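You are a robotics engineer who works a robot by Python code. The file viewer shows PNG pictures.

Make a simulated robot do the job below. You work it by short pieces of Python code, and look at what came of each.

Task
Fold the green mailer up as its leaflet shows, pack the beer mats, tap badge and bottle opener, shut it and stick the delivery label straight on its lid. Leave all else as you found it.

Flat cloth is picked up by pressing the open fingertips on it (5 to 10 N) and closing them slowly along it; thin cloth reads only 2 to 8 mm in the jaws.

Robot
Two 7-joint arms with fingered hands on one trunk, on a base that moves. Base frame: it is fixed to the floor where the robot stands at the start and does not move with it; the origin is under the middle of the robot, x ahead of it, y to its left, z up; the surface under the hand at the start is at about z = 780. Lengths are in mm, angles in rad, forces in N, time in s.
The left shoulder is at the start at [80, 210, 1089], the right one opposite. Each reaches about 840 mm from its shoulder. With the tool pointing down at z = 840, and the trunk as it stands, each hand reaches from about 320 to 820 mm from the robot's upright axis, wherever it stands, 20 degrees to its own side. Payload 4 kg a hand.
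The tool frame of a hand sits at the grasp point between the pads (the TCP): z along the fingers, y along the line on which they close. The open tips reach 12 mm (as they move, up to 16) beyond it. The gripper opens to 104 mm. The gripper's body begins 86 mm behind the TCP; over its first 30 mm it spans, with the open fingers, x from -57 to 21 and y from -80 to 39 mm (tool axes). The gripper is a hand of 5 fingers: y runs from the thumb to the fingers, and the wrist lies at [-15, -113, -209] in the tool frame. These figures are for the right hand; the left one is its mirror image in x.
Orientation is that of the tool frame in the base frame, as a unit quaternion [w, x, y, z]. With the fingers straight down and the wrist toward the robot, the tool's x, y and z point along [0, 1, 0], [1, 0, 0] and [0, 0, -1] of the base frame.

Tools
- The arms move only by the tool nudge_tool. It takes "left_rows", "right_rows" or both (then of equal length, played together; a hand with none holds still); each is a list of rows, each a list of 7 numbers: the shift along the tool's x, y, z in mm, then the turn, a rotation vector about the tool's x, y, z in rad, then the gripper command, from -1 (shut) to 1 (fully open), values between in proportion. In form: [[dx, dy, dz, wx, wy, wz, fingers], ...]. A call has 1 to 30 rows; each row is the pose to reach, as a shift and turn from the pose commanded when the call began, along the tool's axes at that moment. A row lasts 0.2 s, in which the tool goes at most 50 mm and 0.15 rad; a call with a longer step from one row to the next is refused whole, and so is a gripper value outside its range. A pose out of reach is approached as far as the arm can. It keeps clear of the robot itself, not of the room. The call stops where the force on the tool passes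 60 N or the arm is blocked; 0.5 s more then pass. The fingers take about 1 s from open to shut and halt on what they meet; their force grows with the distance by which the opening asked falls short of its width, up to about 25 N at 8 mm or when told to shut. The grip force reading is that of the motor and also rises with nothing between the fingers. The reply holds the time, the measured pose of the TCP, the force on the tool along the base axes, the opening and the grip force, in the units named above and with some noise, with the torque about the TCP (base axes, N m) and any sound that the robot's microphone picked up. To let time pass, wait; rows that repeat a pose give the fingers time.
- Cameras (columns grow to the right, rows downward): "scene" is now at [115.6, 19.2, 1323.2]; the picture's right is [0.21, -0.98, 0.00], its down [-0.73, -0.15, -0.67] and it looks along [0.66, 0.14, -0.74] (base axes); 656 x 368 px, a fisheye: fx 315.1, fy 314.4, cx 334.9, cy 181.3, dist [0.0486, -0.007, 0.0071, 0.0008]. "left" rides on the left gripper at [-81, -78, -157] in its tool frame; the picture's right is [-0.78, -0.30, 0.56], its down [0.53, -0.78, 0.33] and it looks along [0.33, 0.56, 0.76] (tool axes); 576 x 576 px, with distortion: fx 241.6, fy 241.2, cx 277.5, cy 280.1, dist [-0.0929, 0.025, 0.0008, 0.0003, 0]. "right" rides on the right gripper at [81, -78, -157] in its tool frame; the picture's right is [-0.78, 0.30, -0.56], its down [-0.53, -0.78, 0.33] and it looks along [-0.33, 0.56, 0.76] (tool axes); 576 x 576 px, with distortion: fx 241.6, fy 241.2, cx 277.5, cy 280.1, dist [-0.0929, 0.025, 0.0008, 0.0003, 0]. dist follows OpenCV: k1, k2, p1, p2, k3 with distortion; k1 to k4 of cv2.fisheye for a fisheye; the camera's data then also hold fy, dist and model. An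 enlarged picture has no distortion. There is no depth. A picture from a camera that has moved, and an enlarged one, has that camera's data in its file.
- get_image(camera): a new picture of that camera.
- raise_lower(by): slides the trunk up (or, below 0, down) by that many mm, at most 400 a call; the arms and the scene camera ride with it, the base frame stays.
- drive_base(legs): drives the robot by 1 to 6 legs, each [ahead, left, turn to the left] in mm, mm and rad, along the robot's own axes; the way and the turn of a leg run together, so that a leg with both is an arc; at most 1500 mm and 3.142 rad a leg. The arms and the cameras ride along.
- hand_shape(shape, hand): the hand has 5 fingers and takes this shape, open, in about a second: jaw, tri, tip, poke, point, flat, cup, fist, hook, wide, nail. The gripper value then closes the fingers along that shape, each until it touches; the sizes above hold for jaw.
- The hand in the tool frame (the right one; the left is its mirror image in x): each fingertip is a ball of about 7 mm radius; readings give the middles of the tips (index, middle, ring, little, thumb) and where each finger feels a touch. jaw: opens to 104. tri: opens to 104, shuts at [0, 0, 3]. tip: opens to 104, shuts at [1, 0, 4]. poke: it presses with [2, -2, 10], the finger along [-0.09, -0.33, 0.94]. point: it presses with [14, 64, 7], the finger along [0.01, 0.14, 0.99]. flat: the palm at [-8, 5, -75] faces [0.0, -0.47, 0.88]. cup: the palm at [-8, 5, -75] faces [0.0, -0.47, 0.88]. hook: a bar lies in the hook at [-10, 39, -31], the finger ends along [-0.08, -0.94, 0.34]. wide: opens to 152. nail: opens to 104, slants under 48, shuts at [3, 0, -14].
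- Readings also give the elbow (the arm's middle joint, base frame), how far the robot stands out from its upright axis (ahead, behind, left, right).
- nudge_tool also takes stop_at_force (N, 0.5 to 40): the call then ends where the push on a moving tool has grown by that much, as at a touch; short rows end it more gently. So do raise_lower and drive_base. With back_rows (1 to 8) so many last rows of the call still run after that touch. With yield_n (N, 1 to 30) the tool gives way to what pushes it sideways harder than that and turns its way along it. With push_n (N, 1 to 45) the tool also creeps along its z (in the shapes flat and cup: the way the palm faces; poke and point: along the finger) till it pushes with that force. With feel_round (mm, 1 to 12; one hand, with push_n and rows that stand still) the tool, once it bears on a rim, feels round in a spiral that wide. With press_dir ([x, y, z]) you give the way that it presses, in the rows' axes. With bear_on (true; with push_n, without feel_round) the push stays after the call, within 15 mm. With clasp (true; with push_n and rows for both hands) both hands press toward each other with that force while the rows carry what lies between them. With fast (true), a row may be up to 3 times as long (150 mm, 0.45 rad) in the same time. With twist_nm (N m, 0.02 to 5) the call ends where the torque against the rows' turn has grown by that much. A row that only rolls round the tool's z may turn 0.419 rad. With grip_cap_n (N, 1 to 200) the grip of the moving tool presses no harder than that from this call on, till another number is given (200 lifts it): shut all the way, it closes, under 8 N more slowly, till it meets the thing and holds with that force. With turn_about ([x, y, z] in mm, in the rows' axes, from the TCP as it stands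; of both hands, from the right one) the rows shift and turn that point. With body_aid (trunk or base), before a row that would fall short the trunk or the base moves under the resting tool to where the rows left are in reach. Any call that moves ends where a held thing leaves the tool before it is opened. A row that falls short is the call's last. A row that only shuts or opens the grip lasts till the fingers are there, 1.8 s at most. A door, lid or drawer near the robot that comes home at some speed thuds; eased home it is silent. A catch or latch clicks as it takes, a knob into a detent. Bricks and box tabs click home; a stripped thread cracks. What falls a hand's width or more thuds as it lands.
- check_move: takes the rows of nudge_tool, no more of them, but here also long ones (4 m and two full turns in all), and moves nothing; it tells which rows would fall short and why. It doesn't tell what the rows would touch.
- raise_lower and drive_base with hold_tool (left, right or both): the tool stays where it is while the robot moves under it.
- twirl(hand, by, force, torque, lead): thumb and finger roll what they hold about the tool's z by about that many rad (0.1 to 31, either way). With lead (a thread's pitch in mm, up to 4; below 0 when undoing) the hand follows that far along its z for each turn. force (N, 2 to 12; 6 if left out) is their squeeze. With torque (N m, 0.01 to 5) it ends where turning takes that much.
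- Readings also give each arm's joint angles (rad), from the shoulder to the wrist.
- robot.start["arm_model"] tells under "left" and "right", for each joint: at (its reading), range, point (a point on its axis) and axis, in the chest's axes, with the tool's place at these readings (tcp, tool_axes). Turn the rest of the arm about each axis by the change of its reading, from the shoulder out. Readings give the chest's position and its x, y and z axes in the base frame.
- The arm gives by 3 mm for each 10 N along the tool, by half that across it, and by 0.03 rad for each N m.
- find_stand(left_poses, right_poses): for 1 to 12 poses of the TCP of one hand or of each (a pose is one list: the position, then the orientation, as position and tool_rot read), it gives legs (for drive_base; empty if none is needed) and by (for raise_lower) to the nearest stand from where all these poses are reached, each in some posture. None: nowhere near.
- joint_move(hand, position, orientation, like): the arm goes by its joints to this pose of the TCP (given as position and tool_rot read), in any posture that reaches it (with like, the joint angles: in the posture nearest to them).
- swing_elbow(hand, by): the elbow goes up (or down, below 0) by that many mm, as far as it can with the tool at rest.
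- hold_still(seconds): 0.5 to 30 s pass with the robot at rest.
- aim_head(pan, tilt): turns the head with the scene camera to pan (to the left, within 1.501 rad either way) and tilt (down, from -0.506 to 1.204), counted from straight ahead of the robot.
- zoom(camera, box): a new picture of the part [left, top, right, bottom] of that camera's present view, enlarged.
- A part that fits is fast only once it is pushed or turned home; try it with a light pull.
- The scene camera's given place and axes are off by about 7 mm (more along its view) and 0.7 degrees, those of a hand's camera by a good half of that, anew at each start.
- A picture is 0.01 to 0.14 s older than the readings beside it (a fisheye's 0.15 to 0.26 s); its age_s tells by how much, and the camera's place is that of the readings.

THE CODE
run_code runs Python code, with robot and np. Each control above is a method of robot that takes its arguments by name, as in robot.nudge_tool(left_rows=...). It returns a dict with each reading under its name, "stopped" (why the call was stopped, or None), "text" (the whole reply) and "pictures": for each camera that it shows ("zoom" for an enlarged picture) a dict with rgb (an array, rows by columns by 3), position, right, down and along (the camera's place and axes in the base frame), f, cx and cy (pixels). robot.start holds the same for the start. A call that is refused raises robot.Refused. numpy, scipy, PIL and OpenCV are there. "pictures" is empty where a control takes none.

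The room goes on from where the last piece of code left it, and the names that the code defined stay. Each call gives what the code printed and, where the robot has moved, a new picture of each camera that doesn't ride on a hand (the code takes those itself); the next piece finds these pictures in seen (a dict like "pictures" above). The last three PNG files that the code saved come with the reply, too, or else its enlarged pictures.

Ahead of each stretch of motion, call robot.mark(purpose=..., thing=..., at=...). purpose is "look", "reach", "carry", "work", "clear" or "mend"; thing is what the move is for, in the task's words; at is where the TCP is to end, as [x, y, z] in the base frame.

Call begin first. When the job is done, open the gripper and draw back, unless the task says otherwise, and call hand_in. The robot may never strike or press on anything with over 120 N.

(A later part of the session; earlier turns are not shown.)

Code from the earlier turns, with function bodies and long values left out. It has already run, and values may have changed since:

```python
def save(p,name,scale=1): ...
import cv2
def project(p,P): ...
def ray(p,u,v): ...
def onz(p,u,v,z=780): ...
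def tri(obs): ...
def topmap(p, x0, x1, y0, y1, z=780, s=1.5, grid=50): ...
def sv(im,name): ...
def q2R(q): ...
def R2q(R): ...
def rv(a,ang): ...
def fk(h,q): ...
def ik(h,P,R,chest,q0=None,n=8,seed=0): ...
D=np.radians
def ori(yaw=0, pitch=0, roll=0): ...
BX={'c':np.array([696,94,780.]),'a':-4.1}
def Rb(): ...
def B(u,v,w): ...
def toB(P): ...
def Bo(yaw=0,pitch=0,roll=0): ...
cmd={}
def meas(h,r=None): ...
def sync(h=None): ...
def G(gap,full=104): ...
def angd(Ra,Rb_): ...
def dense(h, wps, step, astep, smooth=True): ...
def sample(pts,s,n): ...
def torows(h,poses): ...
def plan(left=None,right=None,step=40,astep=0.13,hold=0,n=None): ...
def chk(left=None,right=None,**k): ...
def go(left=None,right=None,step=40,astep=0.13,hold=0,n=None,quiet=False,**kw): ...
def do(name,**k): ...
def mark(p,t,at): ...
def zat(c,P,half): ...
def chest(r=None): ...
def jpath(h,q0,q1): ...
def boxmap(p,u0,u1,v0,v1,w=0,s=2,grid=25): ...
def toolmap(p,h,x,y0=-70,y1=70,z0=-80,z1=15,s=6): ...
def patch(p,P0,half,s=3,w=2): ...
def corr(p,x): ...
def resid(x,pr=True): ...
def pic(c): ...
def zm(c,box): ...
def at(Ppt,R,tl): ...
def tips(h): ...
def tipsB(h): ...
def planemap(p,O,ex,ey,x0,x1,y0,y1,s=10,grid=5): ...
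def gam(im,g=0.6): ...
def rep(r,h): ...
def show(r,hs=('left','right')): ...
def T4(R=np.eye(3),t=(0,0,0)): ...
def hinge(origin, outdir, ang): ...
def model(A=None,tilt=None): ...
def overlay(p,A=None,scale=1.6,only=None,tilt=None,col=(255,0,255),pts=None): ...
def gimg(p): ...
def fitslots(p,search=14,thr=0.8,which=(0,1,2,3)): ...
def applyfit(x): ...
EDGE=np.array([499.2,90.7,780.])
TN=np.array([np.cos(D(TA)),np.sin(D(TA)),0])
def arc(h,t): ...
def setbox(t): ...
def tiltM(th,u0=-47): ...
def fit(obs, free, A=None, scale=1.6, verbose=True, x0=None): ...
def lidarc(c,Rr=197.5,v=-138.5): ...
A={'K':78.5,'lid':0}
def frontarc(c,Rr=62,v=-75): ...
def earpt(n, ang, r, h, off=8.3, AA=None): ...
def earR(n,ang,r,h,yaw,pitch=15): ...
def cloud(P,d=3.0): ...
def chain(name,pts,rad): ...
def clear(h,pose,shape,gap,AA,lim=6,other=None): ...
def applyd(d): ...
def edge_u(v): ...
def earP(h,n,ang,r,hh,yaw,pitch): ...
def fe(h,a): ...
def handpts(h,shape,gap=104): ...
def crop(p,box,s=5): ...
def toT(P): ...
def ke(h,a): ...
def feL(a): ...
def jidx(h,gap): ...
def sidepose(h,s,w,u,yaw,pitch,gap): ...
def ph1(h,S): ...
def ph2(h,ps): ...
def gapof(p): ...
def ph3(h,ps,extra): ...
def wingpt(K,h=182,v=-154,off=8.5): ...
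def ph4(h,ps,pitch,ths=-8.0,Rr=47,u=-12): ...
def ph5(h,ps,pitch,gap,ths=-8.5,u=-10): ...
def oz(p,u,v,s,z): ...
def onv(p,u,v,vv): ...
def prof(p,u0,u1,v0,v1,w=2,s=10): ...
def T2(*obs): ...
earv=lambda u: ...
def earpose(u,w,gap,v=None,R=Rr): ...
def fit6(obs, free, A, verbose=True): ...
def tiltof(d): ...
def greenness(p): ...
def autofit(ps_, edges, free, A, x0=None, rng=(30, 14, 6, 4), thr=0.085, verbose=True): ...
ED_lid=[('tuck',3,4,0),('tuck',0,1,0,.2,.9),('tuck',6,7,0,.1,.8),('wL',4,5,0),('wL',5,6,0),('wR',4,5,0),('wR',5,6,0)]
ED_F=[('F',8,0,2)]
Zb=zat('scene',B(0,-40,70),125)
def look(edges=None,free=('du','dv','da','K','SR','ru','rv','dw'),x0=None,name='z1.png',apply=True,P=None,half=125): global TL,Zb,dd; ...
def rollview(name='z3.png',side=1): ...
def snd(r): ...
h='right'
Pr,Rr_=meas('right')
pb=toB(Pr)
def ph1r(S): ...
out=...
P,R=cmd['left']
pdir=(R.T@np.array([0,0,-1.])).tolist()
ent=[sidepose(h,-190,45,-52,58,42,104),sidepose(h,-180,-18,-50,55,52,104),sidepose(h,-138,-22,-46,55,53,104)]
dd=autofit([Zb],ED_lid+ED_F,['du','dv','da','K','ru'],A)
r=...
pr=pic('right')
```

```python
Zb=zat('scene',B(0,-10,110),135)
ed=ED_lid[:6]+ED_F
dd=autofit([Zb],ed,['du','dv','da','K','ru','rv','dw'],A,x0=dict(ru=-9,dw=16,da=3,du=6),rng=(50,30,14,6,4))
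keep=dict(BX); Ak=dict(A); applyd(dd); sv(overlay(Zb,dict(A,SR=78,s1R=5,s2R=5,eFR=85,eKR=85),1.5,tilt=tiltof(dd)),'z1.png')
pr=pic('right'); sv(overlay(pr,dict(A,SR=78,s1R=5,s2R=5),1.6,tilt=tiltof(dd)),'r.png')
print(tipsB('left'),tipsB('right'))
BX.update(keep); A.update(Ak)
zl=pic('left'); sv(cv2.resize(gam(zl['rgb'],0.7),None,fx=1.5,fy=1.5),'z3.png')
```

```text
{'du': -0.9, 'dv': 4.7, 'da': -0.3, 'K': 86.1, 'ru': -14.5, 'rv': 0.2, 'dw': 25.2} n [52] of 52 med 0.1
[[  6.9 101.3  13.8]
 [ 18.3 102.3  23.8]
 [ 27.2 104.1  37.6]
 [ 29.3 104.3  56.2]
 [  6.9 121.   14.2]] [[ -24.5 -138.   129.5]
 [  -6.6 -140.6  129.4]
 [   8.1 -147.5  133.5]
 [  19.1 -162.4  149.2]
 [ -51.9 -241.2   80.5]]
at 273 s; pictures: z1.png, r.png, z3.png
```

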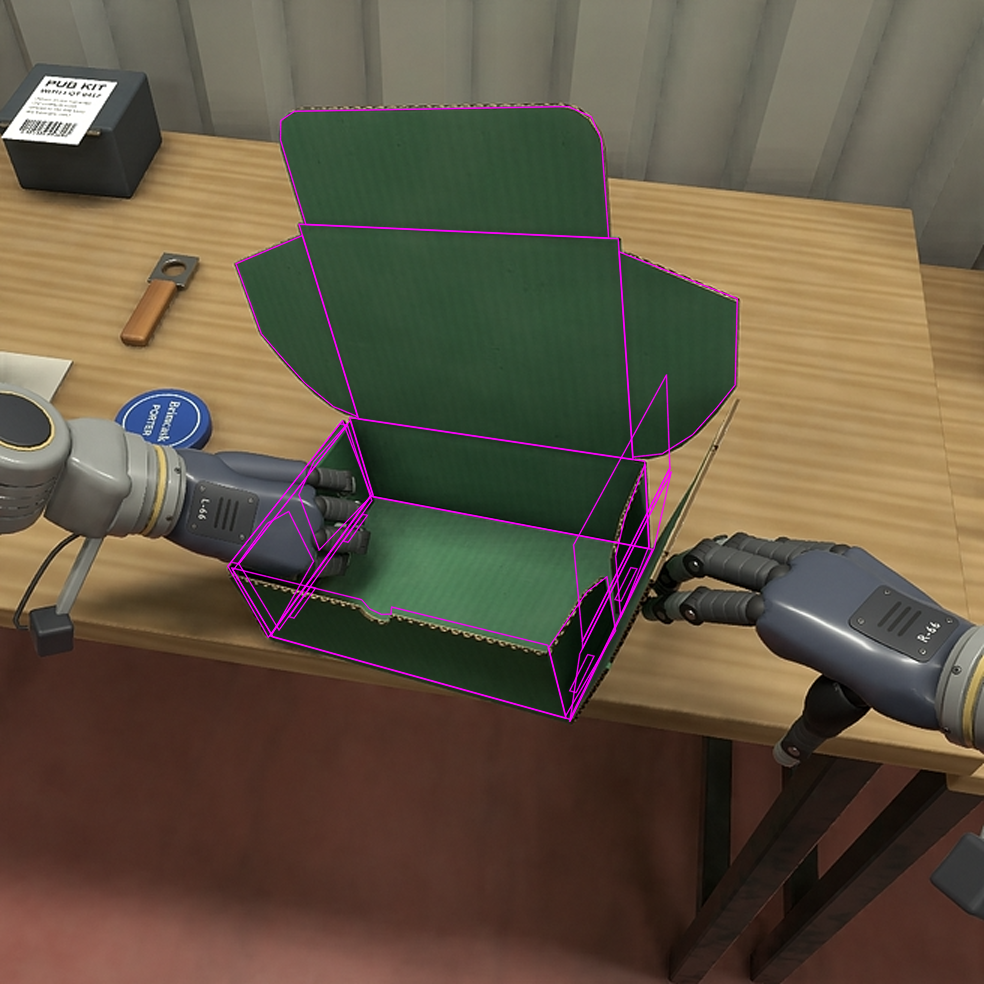

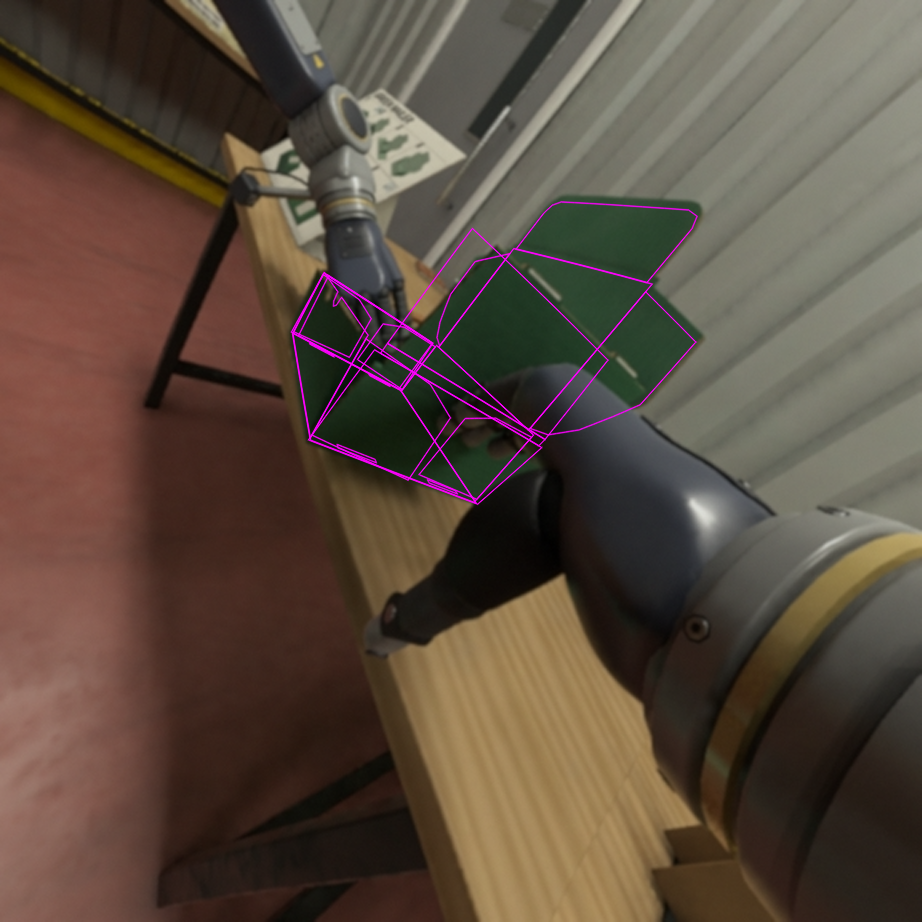

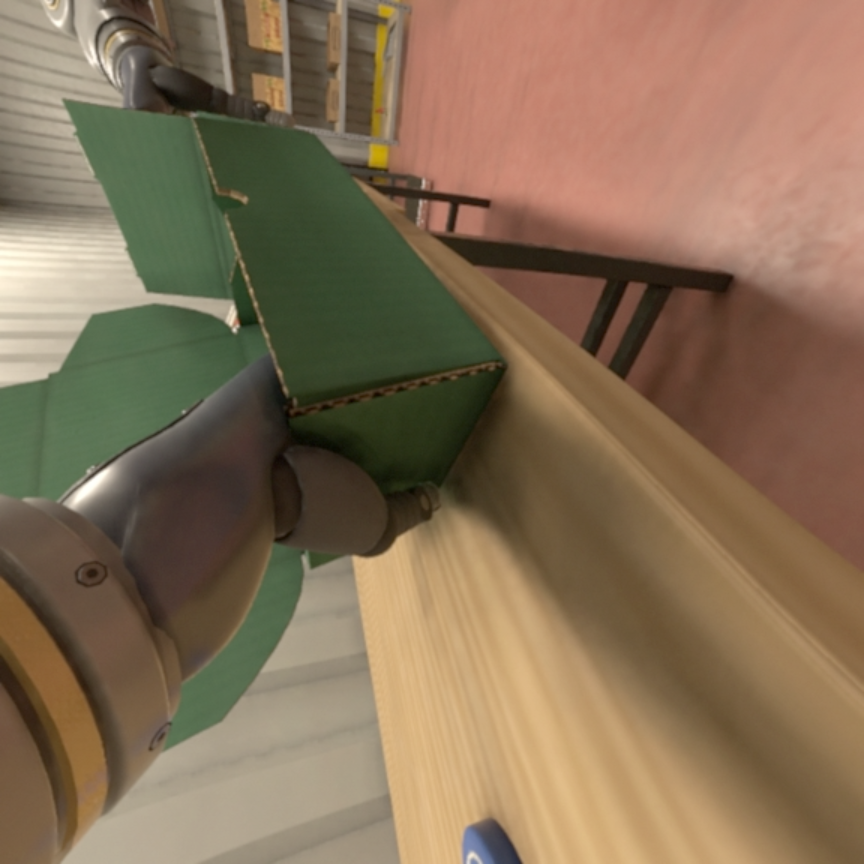

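```python
applyd(dict(du=-1,dv=0.8,da=-0.3,K=86))
sync('left'); P,R=cmd['left']
piv=B(0,121,0); ax=Rb()[:,0]
way=[(piv+rv(ax,D(a))@(P-piv),rv(ax,D(a))@R,-1) for a in (5,10,15.5)]
rr=chk(left=way)
if 'every row' in rr['text']:
    mark('mend','green mailer, lay it flat',way[-1][0])
    pdir=(R.T@np.array([0,0,-1.])).tolist()
    r=go(left=way,n=7,hold=1,push_n=18,bear_on=True,press_dir=pdir); show(r,['right'])
    look(edges=ED_lid[:6]+ED_F,free=('du','dv','da','K','ru','dw'),apply=False,x0=dict(ru=-1))
    pr=pic('right'); sv(overlay(pr,dict(A,SR=84,s1R=6,s2R=6),1.6),'r.png')
```

```text
every row is in reach
left fingertips at the last pose, as now bent (base frame): [[563.0, 225.0, 779.0], [574.0, 222.0, 789.0], [583.0, 218.0, 803.0], [585.0, 213.0, 821.0], [566.0, 243.0, 785.0]]
t 275.4 stopped: 
  left B [  7.7 113.1  19. ] F_B [-2.1  6.3 18.7] T [-0.34, 0.45, -0.18] gap 10.6 gf 17.8 elbow [ 210.  454. 1130.] q [ 0.65  1.42 -2.07  1.34 -0.8   0.4   0.91]
   touch [[-5.5, 10.9, 7.5], [11.0, 7.3, 3.0], None, None, [-1.2, -2.0, 2.8]] meanF None idx,thumb [  7.5 101.   11.7] [  7.6 119.9  17.2] []
   {'left_still pressing with': 18}
t 275.4 stopped: 
  right B [ -34.6 -186.4  107.7] F_B [ 0.1 -0.7  0.3] T [0.03, 0.02, 0.0] gap 100.8 gf 0.0 elbow [ 174. -199.  863.] q [ 0.44 -0.01  0.03  2.1   1.   -1.58 -0.98]
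   touch [[10.3, 58.3, 10.1], None, None, None, None] meanF None idx,thumb [ -24.2 -137.2  125.1] [ -51.  -236.5   81.5] []
   {'left_still pressing with': 18}
{'du': 0.6, 'dv': -1.8, 'da': -0.1, 'K': 86.2, 'ru': -0.2, 'dw': -4.0} n [52] of 52 med 0.1
at 276 s; pictures: scene, z1.png, r.png
```

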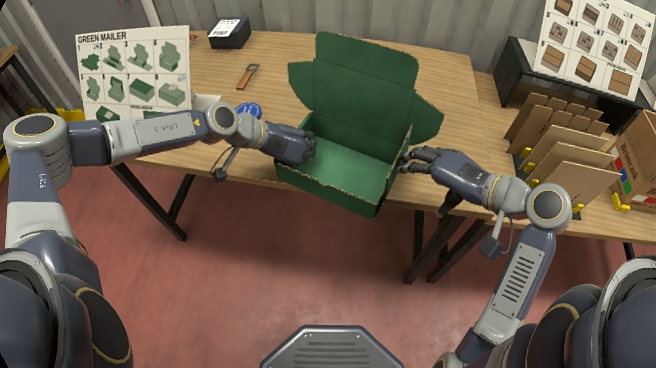

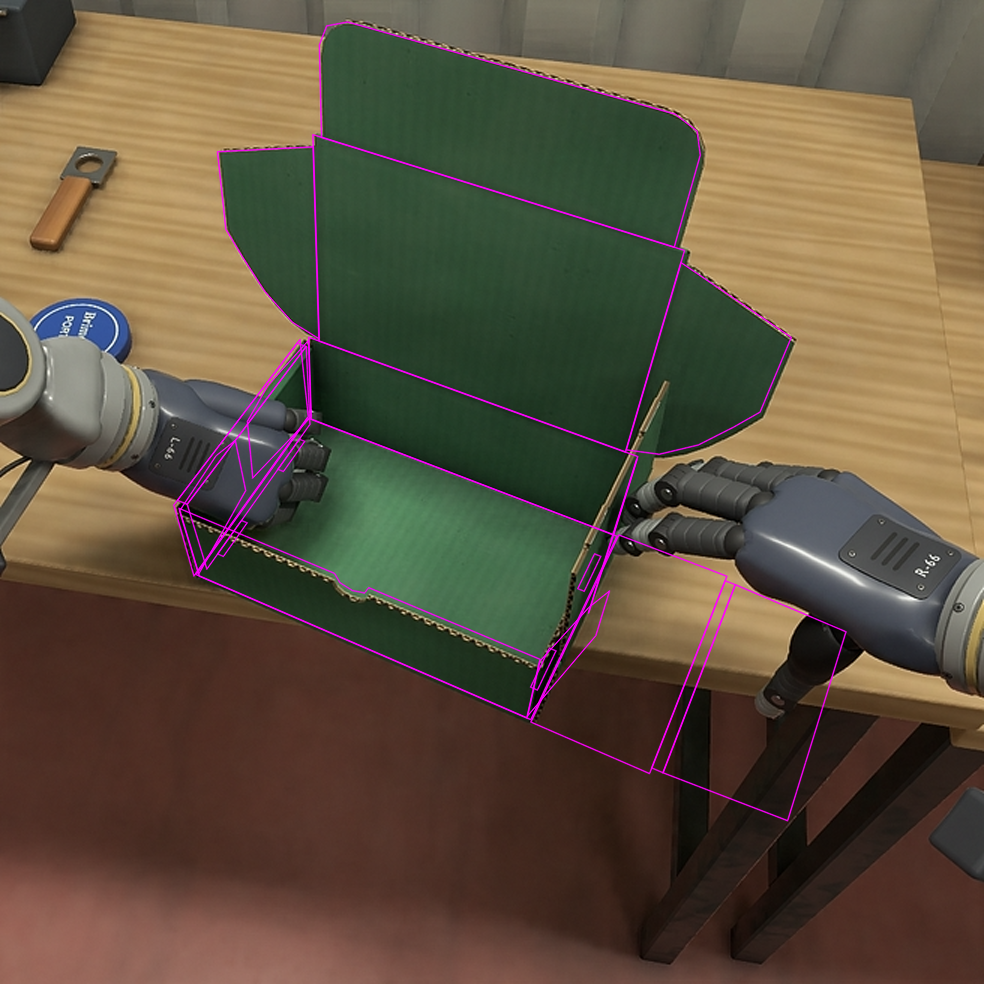

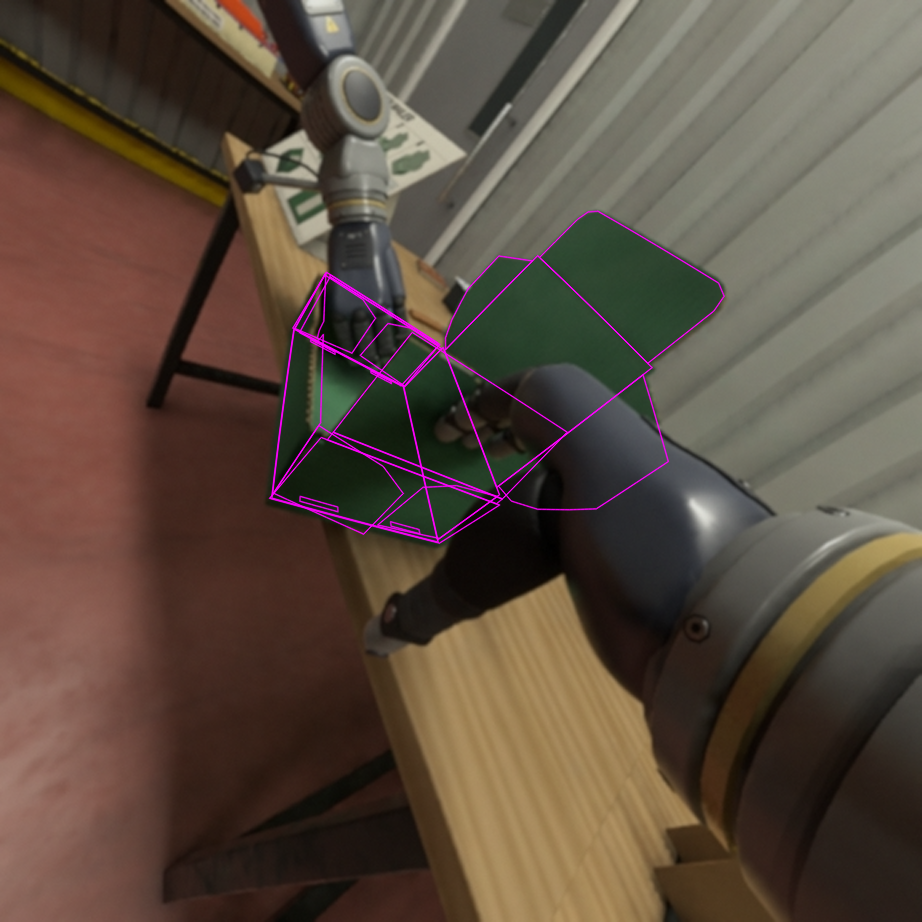

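```python
dd=autofit([Zb],ED_lid[:6]+ED_F,['du','dv','da','K'],A); applyd(dd); A.update(SR=90,eFR=88,eKR=88)
h='right'
seqA=[ph2(h,p) for p in (15,30,45,60)]
seqB=[ph2(h,p) for p in (75,90)]+[ph5(h,ps,pt,51,ths=-9.5,u=uu) for ps,pt,uu in ((97,6,-12),(107,6,-9),(118,5,-6),(129,4,-3))]
for s in seqA+seqB: print(toB(s[0]),round((s[2]+1)*52),toB(s[0]+s[1]@jidx(h,(s[2]+1)*52)),toB(s[0]+s[1]@np.array([0,-7.5-(s[2]+1)*26,2.5])))
rr=chk(right=seqA+seqB)
```

```text
{'du': -1.4, 'dv': -1.9, 'da': 0.0, 'K': 87.1} n [52] of 52 med 0.12
[ -38.2 -169.7  113.2] 104 [ -27.7 -114.6  131.1] [ -54.2 -222.    89.6]
[ -33.2 -158.6  113.2] 104 [ -25.3 -102.1  128.1] [ -46.7 -212.7   92.4]
[ -28.1 -148.2  110.2] 104 [-23.  -90.8 122.2] [ -38.9 -204.    92.4]
[ -21.5 -130.1  106.9] 85 [-20.7 -81.3 113.8] [ -28.2 -177.8   94.1]
[ -15.9 -115.6  100.4] 69 [-18.3 -74.3 103.5] [ -19.5 -156.5   91.3]
[ -11.2 -104.3   91.7] 55 [-16. -70.  92.] [ -12.4 -138.8   85.6]
[ -6.6 -95.6  86.3] 51 [-12.  -63.4  86.3] [  -7.1 -128.2   80.3]
[ -3.6 -95.6  76.7] 51 [ -9.  -63.4  76.7] [  -4.1 -128.2   70.8]
[ -0.6 -95.5  66. ] 51 [ -6.  -63.2  65.5] [  -1.1 -128.2   60.6]
[  2.4 -95.4  53.5] 51 [ -3.  -63.2  52.4] [   1.9 -128.2   48.7]
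every row is in reach
right fingertips at the last pose, as now bent (base frame): [[538.0, 82.0, 834.0], [556.0, 87.0, 834.0], [573.0, 86.0, 838.0], [587.0, 79.0, 857.0], [529.0, -29.0, 827.0]]
at 276 s; pictures: scene
```

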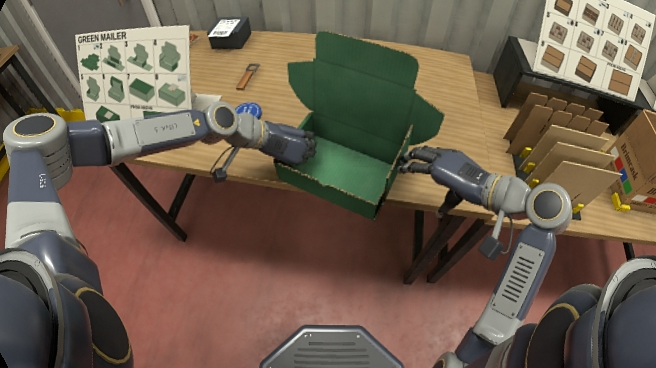

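```python
mark('work','green mailer right inner panel',seqB[-1][0])
r=go(right=seqA,step=12); show(r,['left'])
r=go(right=seqB,step=10,stop_at_force=9); show(r,['left'])
look(edges=ED_lid[:6]+ED_F,free=('du','dv','da','K','ru','dw'),apply=False)
z=zat('scene',B(0,-100,50),45); sv(gam(z['rgb'],0.7),'z2.png')
zr=zat('right',B(-60,-113,72),90); sv(cv2.resize(gam(zr['rgb'],0.6),None,fx=1.3,fy=1.3),'z3.png')
```

```text
t 277.2 stopped: 
  right B [ -19.4 -128.6  107.3] F_B [ 0.5 -0.6  2.9] T [0.11, -0.04, -0.02] gap 34.2 gf 0.1 elbow [ 260. -201.  868.] q [ 0.28  0.28 -0.13  1.94  0.8  -1.69 -0.81]
   touch [None, [-6.7, 43.9, 11.8], None, None, None] meanF None idx,thumb [-20.  -97.9 108.4] [ -21.9 -141.1  100.5] []
   {'left_still pressing with': 18}
t 277.2 stopped: 
  left B [  9.  114.9  19. ] F_B [-1.   4.9 19.5] T [-0.36, 0.46, -0.18] gap 10.3 gf 18.0 elbow [ 210.  454. 1130.] q [ 0.65  1.42 -2.07  1.35 -0.8   0.39  0.91]
   touch [[-6.4, 11.4, 7.7], [11.3, 7.1, 2.6], None, None, [-1.1, -1.0, 2.7]] meanF None idx,thumb [  8.8 102.8  11.7] [  8.9 121.7  17.2] []
   {'left_still pressing with': 18}
t 280.8 stopped: 
  right B [  3.7 -93.3  54.5] F_B [ 0.7 -3.1  3.2] T [0.03, -0.01, 0.03] gap 48.1 gf 1.4 elbow [ 297. -196.  880.] q [ 0.2   0.4  -0.21  1.66  0.7  -1.63 -0.89]
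   touch [None, [-12.5, 29.0, 12.9], None, None, [0.8, -27.9, 4.5]] meanF None idx,thumb [ -2.3 -62.6  52.4] [   3.2 -126.9   49.2] []
   {'left_still pressing with': 18}
t 280.8 stopped: 
  left B [  9.1 114.9  18.9] F_B [-1.2  6.  20.3] T [-0.32, 0.48, -0.15] gap 10.4 gf 17.8 elbow [ 210.  454. 1130.] q [ 0.65  1.42 -2.07  1.34 -0.8   0.39  0.91]
   touch [[-5.8, 11.2, 6.4], [11.5, 7.1, 2.5], None, None, [-1.0, -0.2, 1.6]] meanF None idx,thumb [  8.9 102.8  11.5] [  9.  121.7  17.1] []
   {'left_still pressing with': 18}
{'du': 1.8, 'dv': 0.3, 'da': -0.1, 'K': 86.3, 'ru': -0.2, 'dw': -3.9} n [49] of 52 med 0.09
at 281 s; pictures: scene, z1.png, z2.png, z3.png
```

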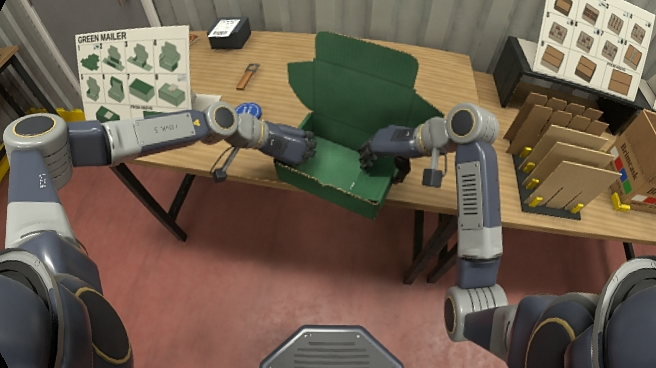

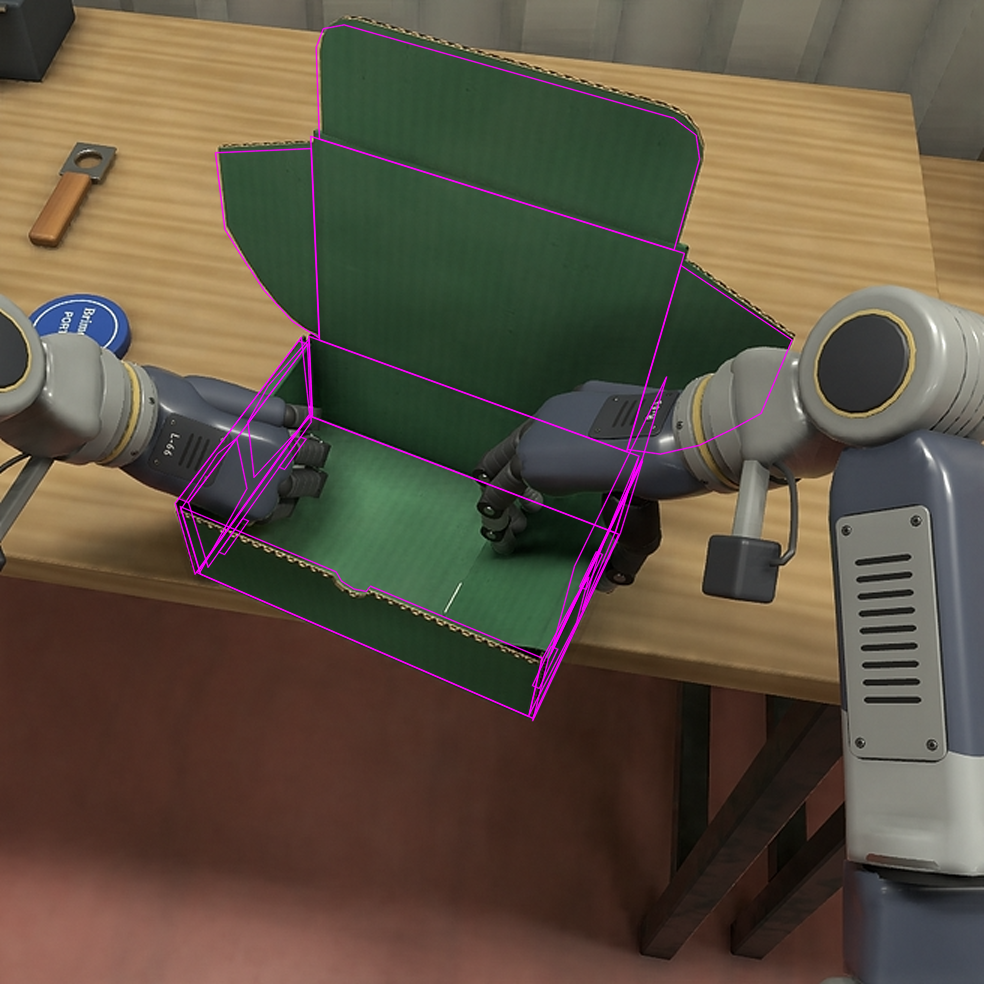

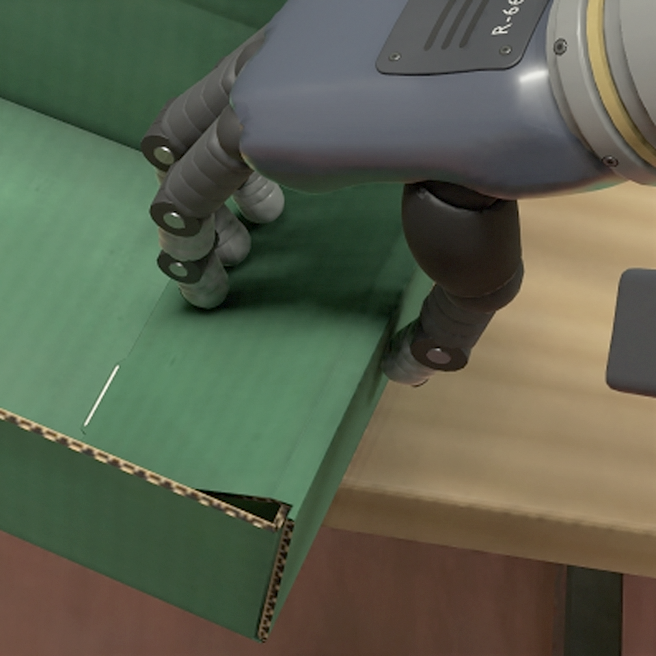

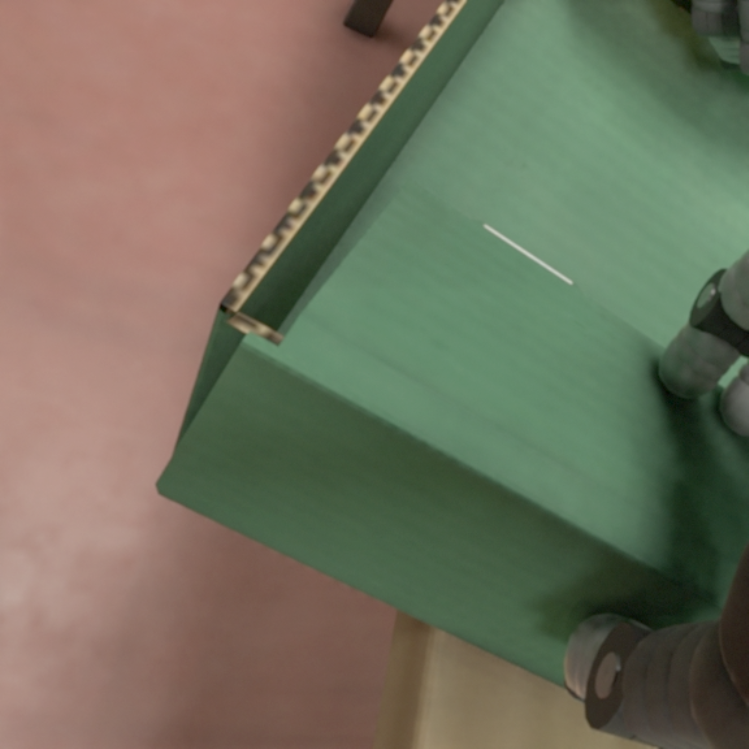

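```python
def ph6(ps,Rr,u,pitch=3,roll=0,ths=-9.5):
    a=D(ps); off=9.5; s=6.3+Rr*np.sin(a)-off*np.cos(a); w=78+Rr*np.cos(a)+off*np.sin(a); gap=max(s-ths-15,0)
    R=Bo(90,pitch,roll); return (at(B(u,-(118.5-s),w),R,jidx('right',gap)),R,G(gap))
seqC=[ph6(140,59,-1),ph6(152,61,0,roll=-3),ph6(164,63,0,roll=-6),(B(6,-114.5,17.5),Bo(90,3,-8),G(4)),(B(6,-115.5,17),Bo(90,4,-8),-1)]
for s in seqC: print(toB(s[0]),round((s[2]+1)*52),toB(s[0]+s[1]@jidx(h,(s[2]+1)*52)))
mark('work','green mailer right inner panel',seqC[-1][0])
r=go(right=seqC,n=9,hold=3); show(r,['left'])
look(edges=ED_lid[:6]+ED_F,free=('du','dv','da','K','ru','dw'),apply=False)
z=zat('scene',B(0,-100,40),45); sv(gam(z['rgb'],0.7),'z2.png')
zr=zat('right',B(-50,-113,50),90); sv(cv2.resize(gam(zr['rgb'],0.6),None,fx=1.3,fy=1.3),'z3.png')
```

```text
[  5.  -96.6  40.7] 46 [ -1.  -67.   38.9]
[   5.8 -100.7   30.9] 38 [ -0.  -75.2  28.6]
[   5.6 -106.    22.9] 27 [ -0.  -85.7  20.1]
[   6.  -114.5   17.5] 4 [   0.5 -105.8   13.8]
[   6.  -115.5   17. ] 0 [   0.5 -108.7   13.4]
t 283.7 stopped: 
  right B [   6.7 -112.8   20.9] F_B [0.5 5.7 8.9] T [0.07, 0.0, 0.08] gap 25.9 gf 24.3 elbow [ 252. -203.  868.] q [ 0.25  0.26 -0.22  1.72  0.65 -1.5  -1.07]
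   touch [[7.0, 15.0, 4.2], [-11.2, 15.3, 4.0], [-27.8, 14.9, 0.9], None, [-0.6, -11.4, 1.9]] meanF [-0.4  5.1  9.6] idx,thumb [  0.7 -93.4  18.4] [   7.1 -128.5   18.8] []
   {'left_still pressing with': 18}
t 283.7 stopped: 
  left B [  9.  114.9  18.9] F_B [-0.1  4.1 21. ] T [-0.31, 0.49, -0.13] gap 10.4 gf 17.7 elbow [ 212.  453. 1130.] q [ 0.65  1.42 -2.08  1.34 -0.8   0.39  0.91]
   touch [[-5.7, 10.9, 7.3], [11.2, 6.5, 1.8], None, None, [-0.9, -0.7, 1.2]] meanF [-0.5  3.6 20.8] idx,thumb [  8.8 102.8  11.5] [  8.9 121.7  17.1] []
   {'left_still pressing with': 18}
{'du': 1.9, 'dv': 0.1, 'da': -0.0, 'K': 86.2, 'ru': -0.2, 'dw': -4.1} n [52] of 52 med 0.08
at 285 s; pictures: scene, z1.png, z2.png, z3.png
```

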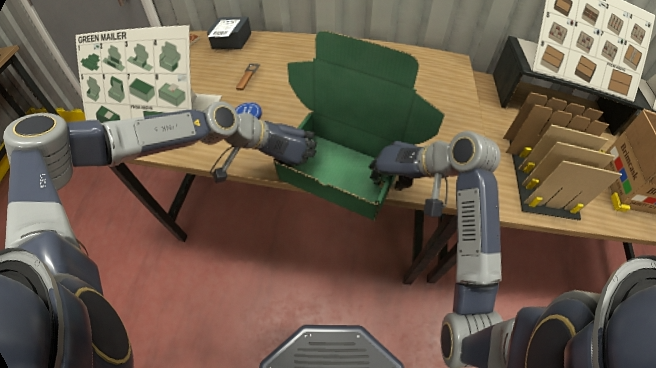

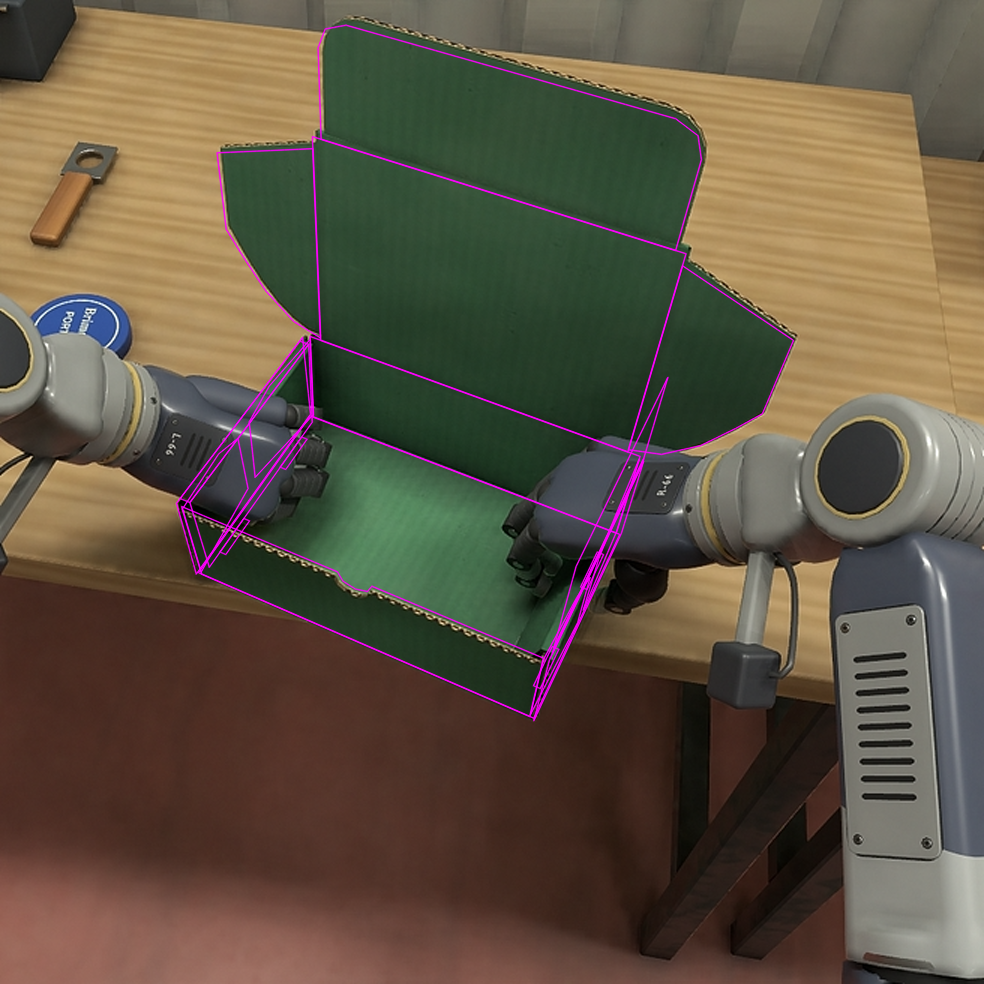

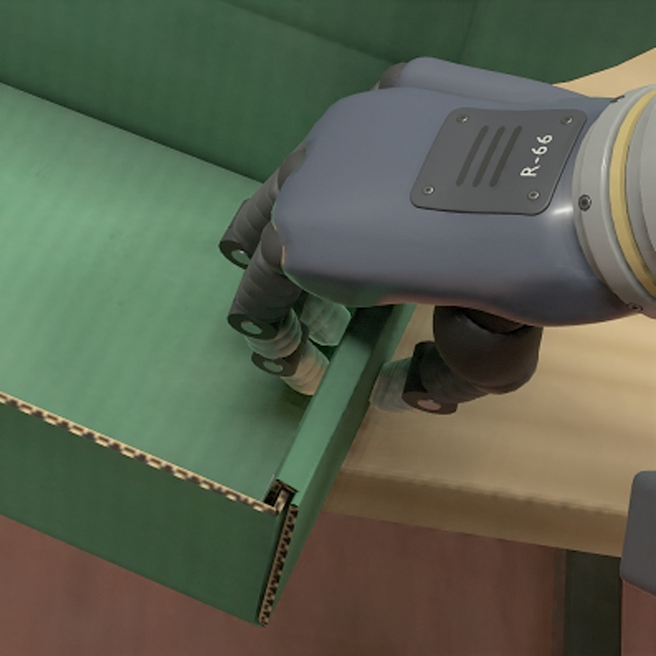

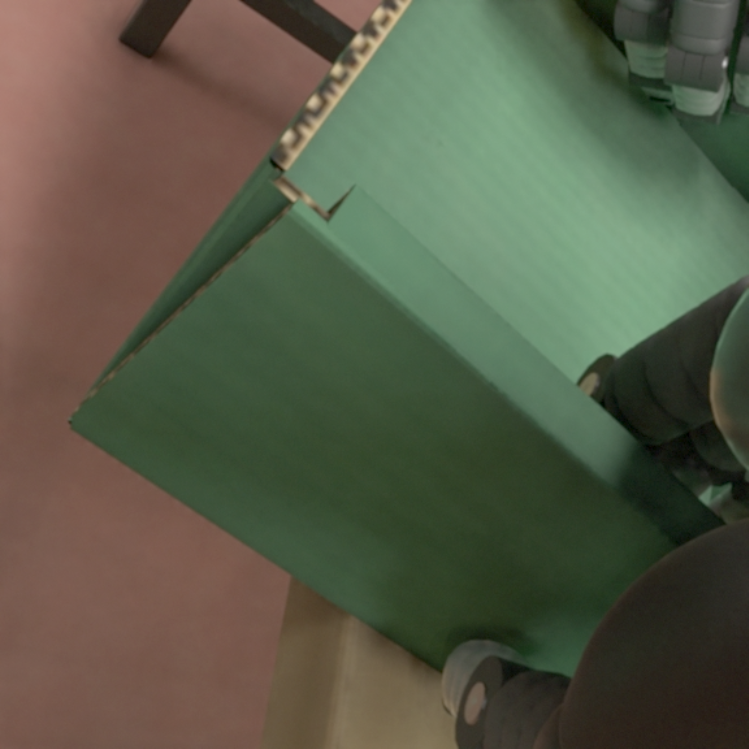

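```python
P,R=cmd['right']
r=go(right=[(P+Rb()@np.array([0,1.5,4.5]),Bo(90,10,-8),-1)],n=3,hold=3); show(r,['left'])
z=zat('scene',B(0,-100,40),45); sv(gam(z['rgb'],0.7),'z2.png')
zr=zat('left',B(-30,-110,20),50); sv(cv2.resize(gam(zr['rgb'],0.6),None,fx=1.3,fy=1.3),'z3.png')
```

```text
t 286.8 stopped: 
  right B [   8.3 -116.    22.2] F_B [-1.6 -8.2  3.6] T [-0.14, 0.07, 0.12] gap 13.9 gf 24.7 elbow [ 240. -207.  868.] q [ 0.28  0.21 -0.18  1.71  0.74 -1.46 -1.15]
   touch [[5.8, 4.2, 0.9], [-11.1, 4.2, 0.1], [-27.0, 4.6, -1.9], [-43.6, 7.6, -12.9], [-0.2, -6.2, 1.6]] meanF [-2.8 -8.5  2.8] idx,thumb [   3.8 -107.7   21. ] [   8.  -126.4   19.4] []
   {'left_still pressing with': 18}
t 286.8 stopped: 
  left B [  9.2 115.   18.9] F_B [-1.6  5.7 19.5] T [-0.32, 0.46, -0.18] gap 10.3 gf 18.5 elbow [ 210.  450. 1127.] q [ 0.65  1.42 -2.07  1.34 -0.8   0.39  0.91]
   touch [[-6.3, 10.9, 6.8], [9.9, 7.0, 2.2], None, None, [-0.5, -1.4, 1.7]] meanF [-1.4  6.6 20.1] idx,thumb [  9.  102.9  11.5] [  9.1 121.8  17.1] []
   {'left_still pressing with': 18}
at 287 s; pictures: scene, z2.png, z3.png
```

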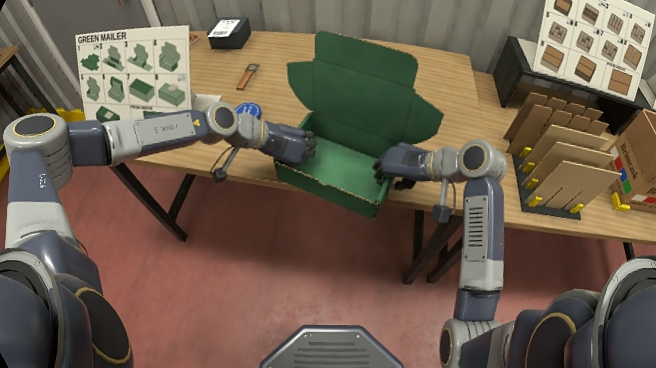

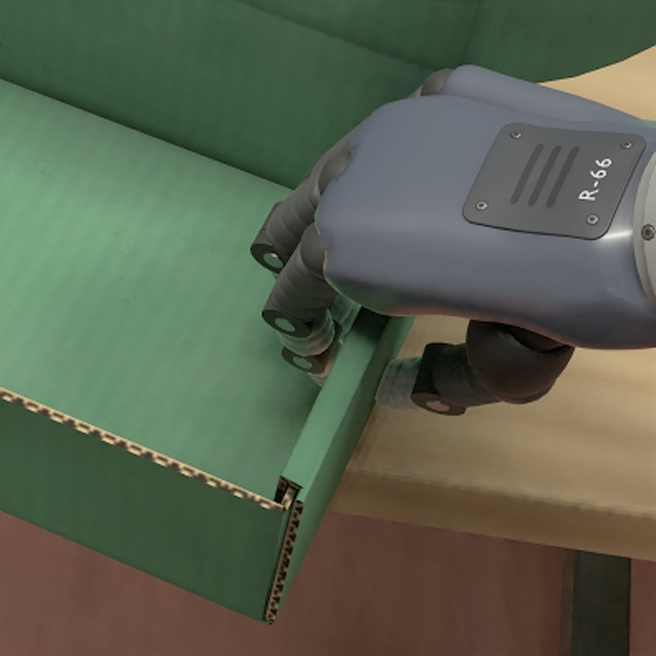

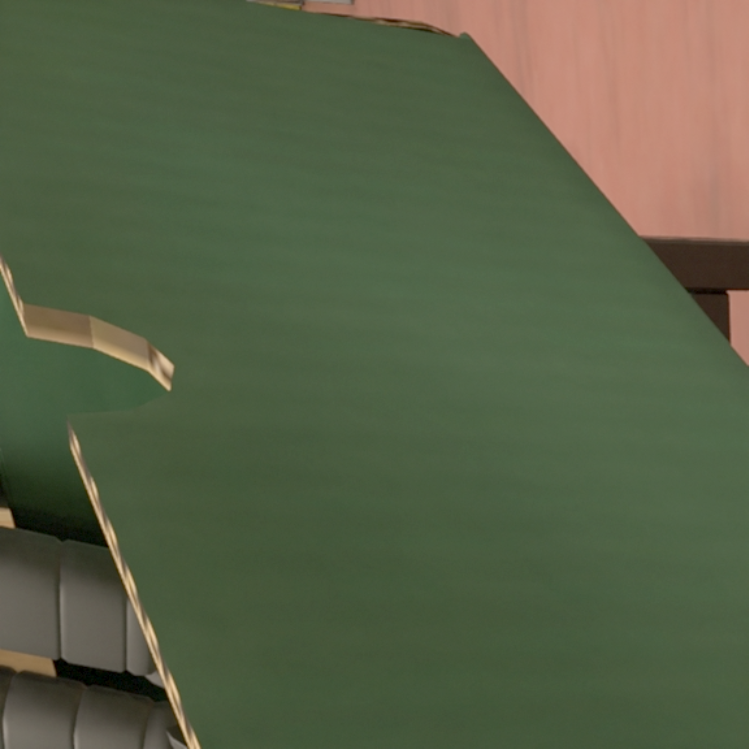

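```python
A.update(s1R=72,s2R=108)
dd=autofit([zat('scene',B(0,-40,70),125)],ED_lid[:6]+ED_F,['du','dv','da','K'],A); applyd(dd)
print(toT(BX['c']),BX)
sync()
cur={h_:(toB(cmd[h_][0]),Rb().T@cmd[h_][1]) for h_ in cmd}
print(cur['left'][0],cur['right'][0])
TL_=np.array([-TN[1],TN[0],0]); BX0=dict(BX)
c1=EDGE+TN*118+TL_*38; a1=9.43
wl=[];wr=[]
for t in (0.12,0.5,1.0):
    BX['c']=BX0['c']+(c1-BX0['c'])*t*(t>0.2); BX['a']=BX0['a']+(a1-BX0['a'])*t*(t>0.2)
    wl.append((B(*(cur['left'][0]+[0,0.5,5.0])),Rb()@cur['left'][1],-1))
    wr.append((B(*(cur['right'][0]+[0,-2.0,1.0])),Bo(90,10-7*t,-8-24*t),-1))
rr=chk(left=wl,right=wr)
BX1=dict(BX); BX.update(BX0)
```

```text
{'du': 0.4, 'dv': 0.4, 'da': 0.3, 'K': 87.1} n [52] of 52 med 0.1
[50.1 26.4  0. ] {'c': array([544.2, 125. , 780. ]), 'a': np.float64(-6.4180610651353955)}
[  9.4 114.6  18.9] [   7.3 -116.5   22.2]
every row is in reach
left fingertips at the last pose, as now bent (base frame): [[600.0, 249.0, 787.0], [611.0, 249.0, 797.0], [620.0, 248.0, 811.0], [624.0, 244.0, 829.0], [597.0, 267.0, 793.0]]
right fingertips at the last pose, as now bent (base frame): [[631.0, 43.0, 799.0], [643.0, 45.0, 808.0], [656.0, 48.0, 819.0], [663.0, 50.0, 836.0], [638.0, 24.0, 802.0]]
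at 287 s; pictures: scene, 596_zoom.png
```

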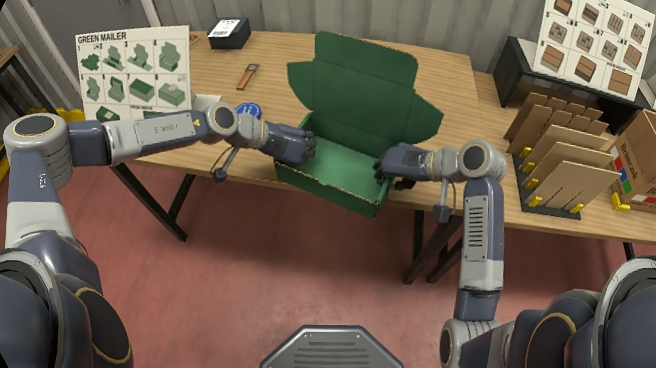

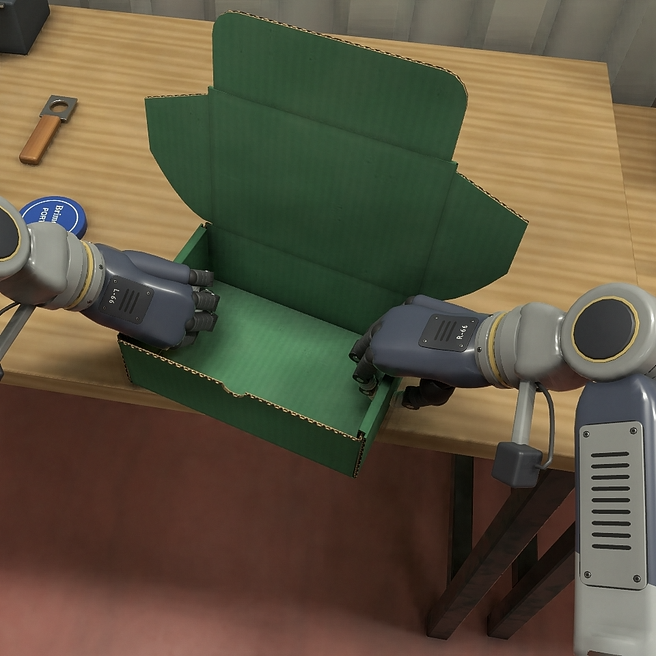

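```python
mark('carry','green mailer',wr[-1][0])
r=go(left=wl,right=wr,n=9,grip_cap_n=14); BX.update(BX1)
look(edges=ED_lid[:6]+ED_F,free=('du','dv','da','K'),P=B(0,0,90))
print(tipsB('left')[[0,4]],tipsB('right')[[0,4]])
E=rollview(side=-1)
```

```text
t 289.1 stopped: 
  left B [ 38.  141.4  19.6] F_B [-5.2  1.6 13.3] T [-0.16, 0.1, 0.05] gap 10.8 gf 13.7 elbow [ 250.  427. 1173.] q [ 0.5   1.55 -2.26  1.32 -0.71  0.11  1.22]
   touch [[-7.1, 10.5, 7.6], [9.9, 7.4, 3.7], None, None, [-2.6, -2.5, 2.5]] meanF None idx,thumb [ 40.7 130.3  11.2] [ 34.8 148.   17.9] []
  right B [101.5 -82.7  22.6] F_B [-0.3 -2.9  0.1] T [-0.06, 0.05, 0.03] gap 10.7 gf 14.6 elbow [ 294. -202.  881.] q [ 0.28  0.4  -0.28  1.47  0.73 -1.24 -1.58]
   touch [[5.4, 2.5, 2.8], [-10.8, 3.4, 2.1], [-28.2, 4.4, -0.9], [-42.3, 4.9, -12.8], [1.2, -6.5, 1.6]] meanF None idx,thumb [ 95.3 -75.8  16.6] [104.8 -93.2  20. ] []
{'du': -1.5, 'dv': -3.2, 'da': 0.6, 'K': 87.0} n [52] of 52 med 0.1
[[  9.4 105.7  11.2]
 [  8.7 124.4  17.9]] [[   3.4 -107.3   16.6]
 [   7.5 -126.8   20. ]]
at 289 s; pictures: scene, z1.png, z3.png
```

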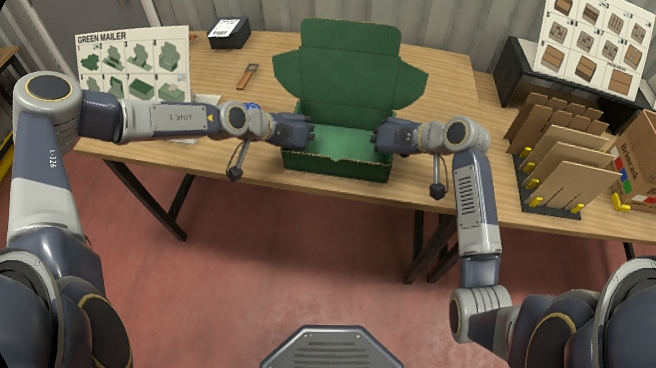

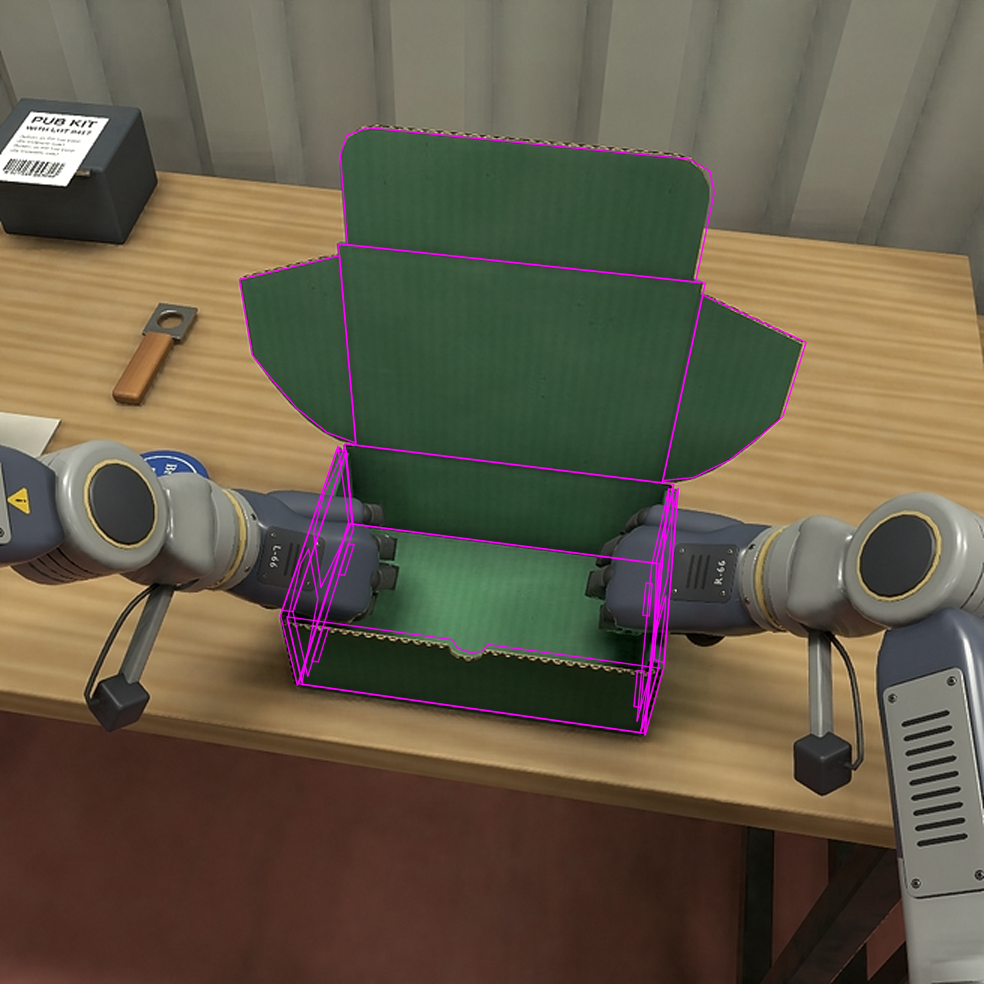

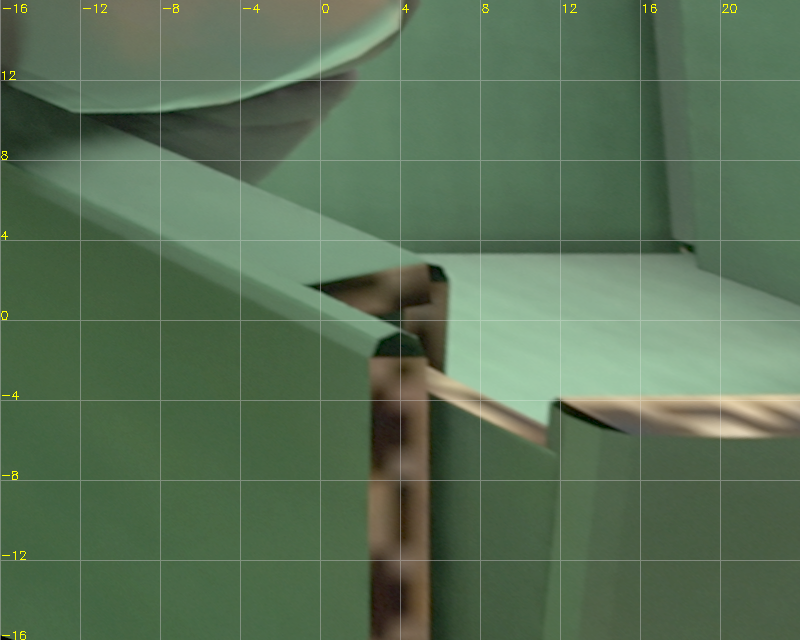

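```python
sync('right')
mark('work','green mailer right inner panel',B(8,-116.5,22))
r=go(right=[(B(8,-116.5,22),Bo(90,3,-43),-1)],n=5,hold=1,grip_cap_n=10); print(snd(r))
E=rollview(side=-1)
z=zat('scene',B(0,-100,40),45); sv(gam(z['rgb'],0.7),'z2.png')
```

```text
t 290.5 stopped: 
  right B [   7.8 -114.9   24.9] F_B [ 1.6 -2.2  6.3] T [-0.28, 0.89, -0.04] gap 8.4 gf 10.0 elbow [ 260. -207.  872.] q [ 0.29  0.28 -0.29  1.55  0.73 -1.07 -1.72]
   touch [[6.5, 3.3, 3.4], [-10.6, 3.3, 1.8], [-28.4, 3.8, -1.0], [-43.2, 4.9, -13.2], [1.9, -7.6, 3.1]] meanF None idx,thumb [   4.8 -106.3   18.4] [   8.1 -127.    20.7] ['heard: click, click']
   {'heard': 'click, click'}
['heard: click, click']
at 291 s; pictures: scene, z3.png, z2.png
```

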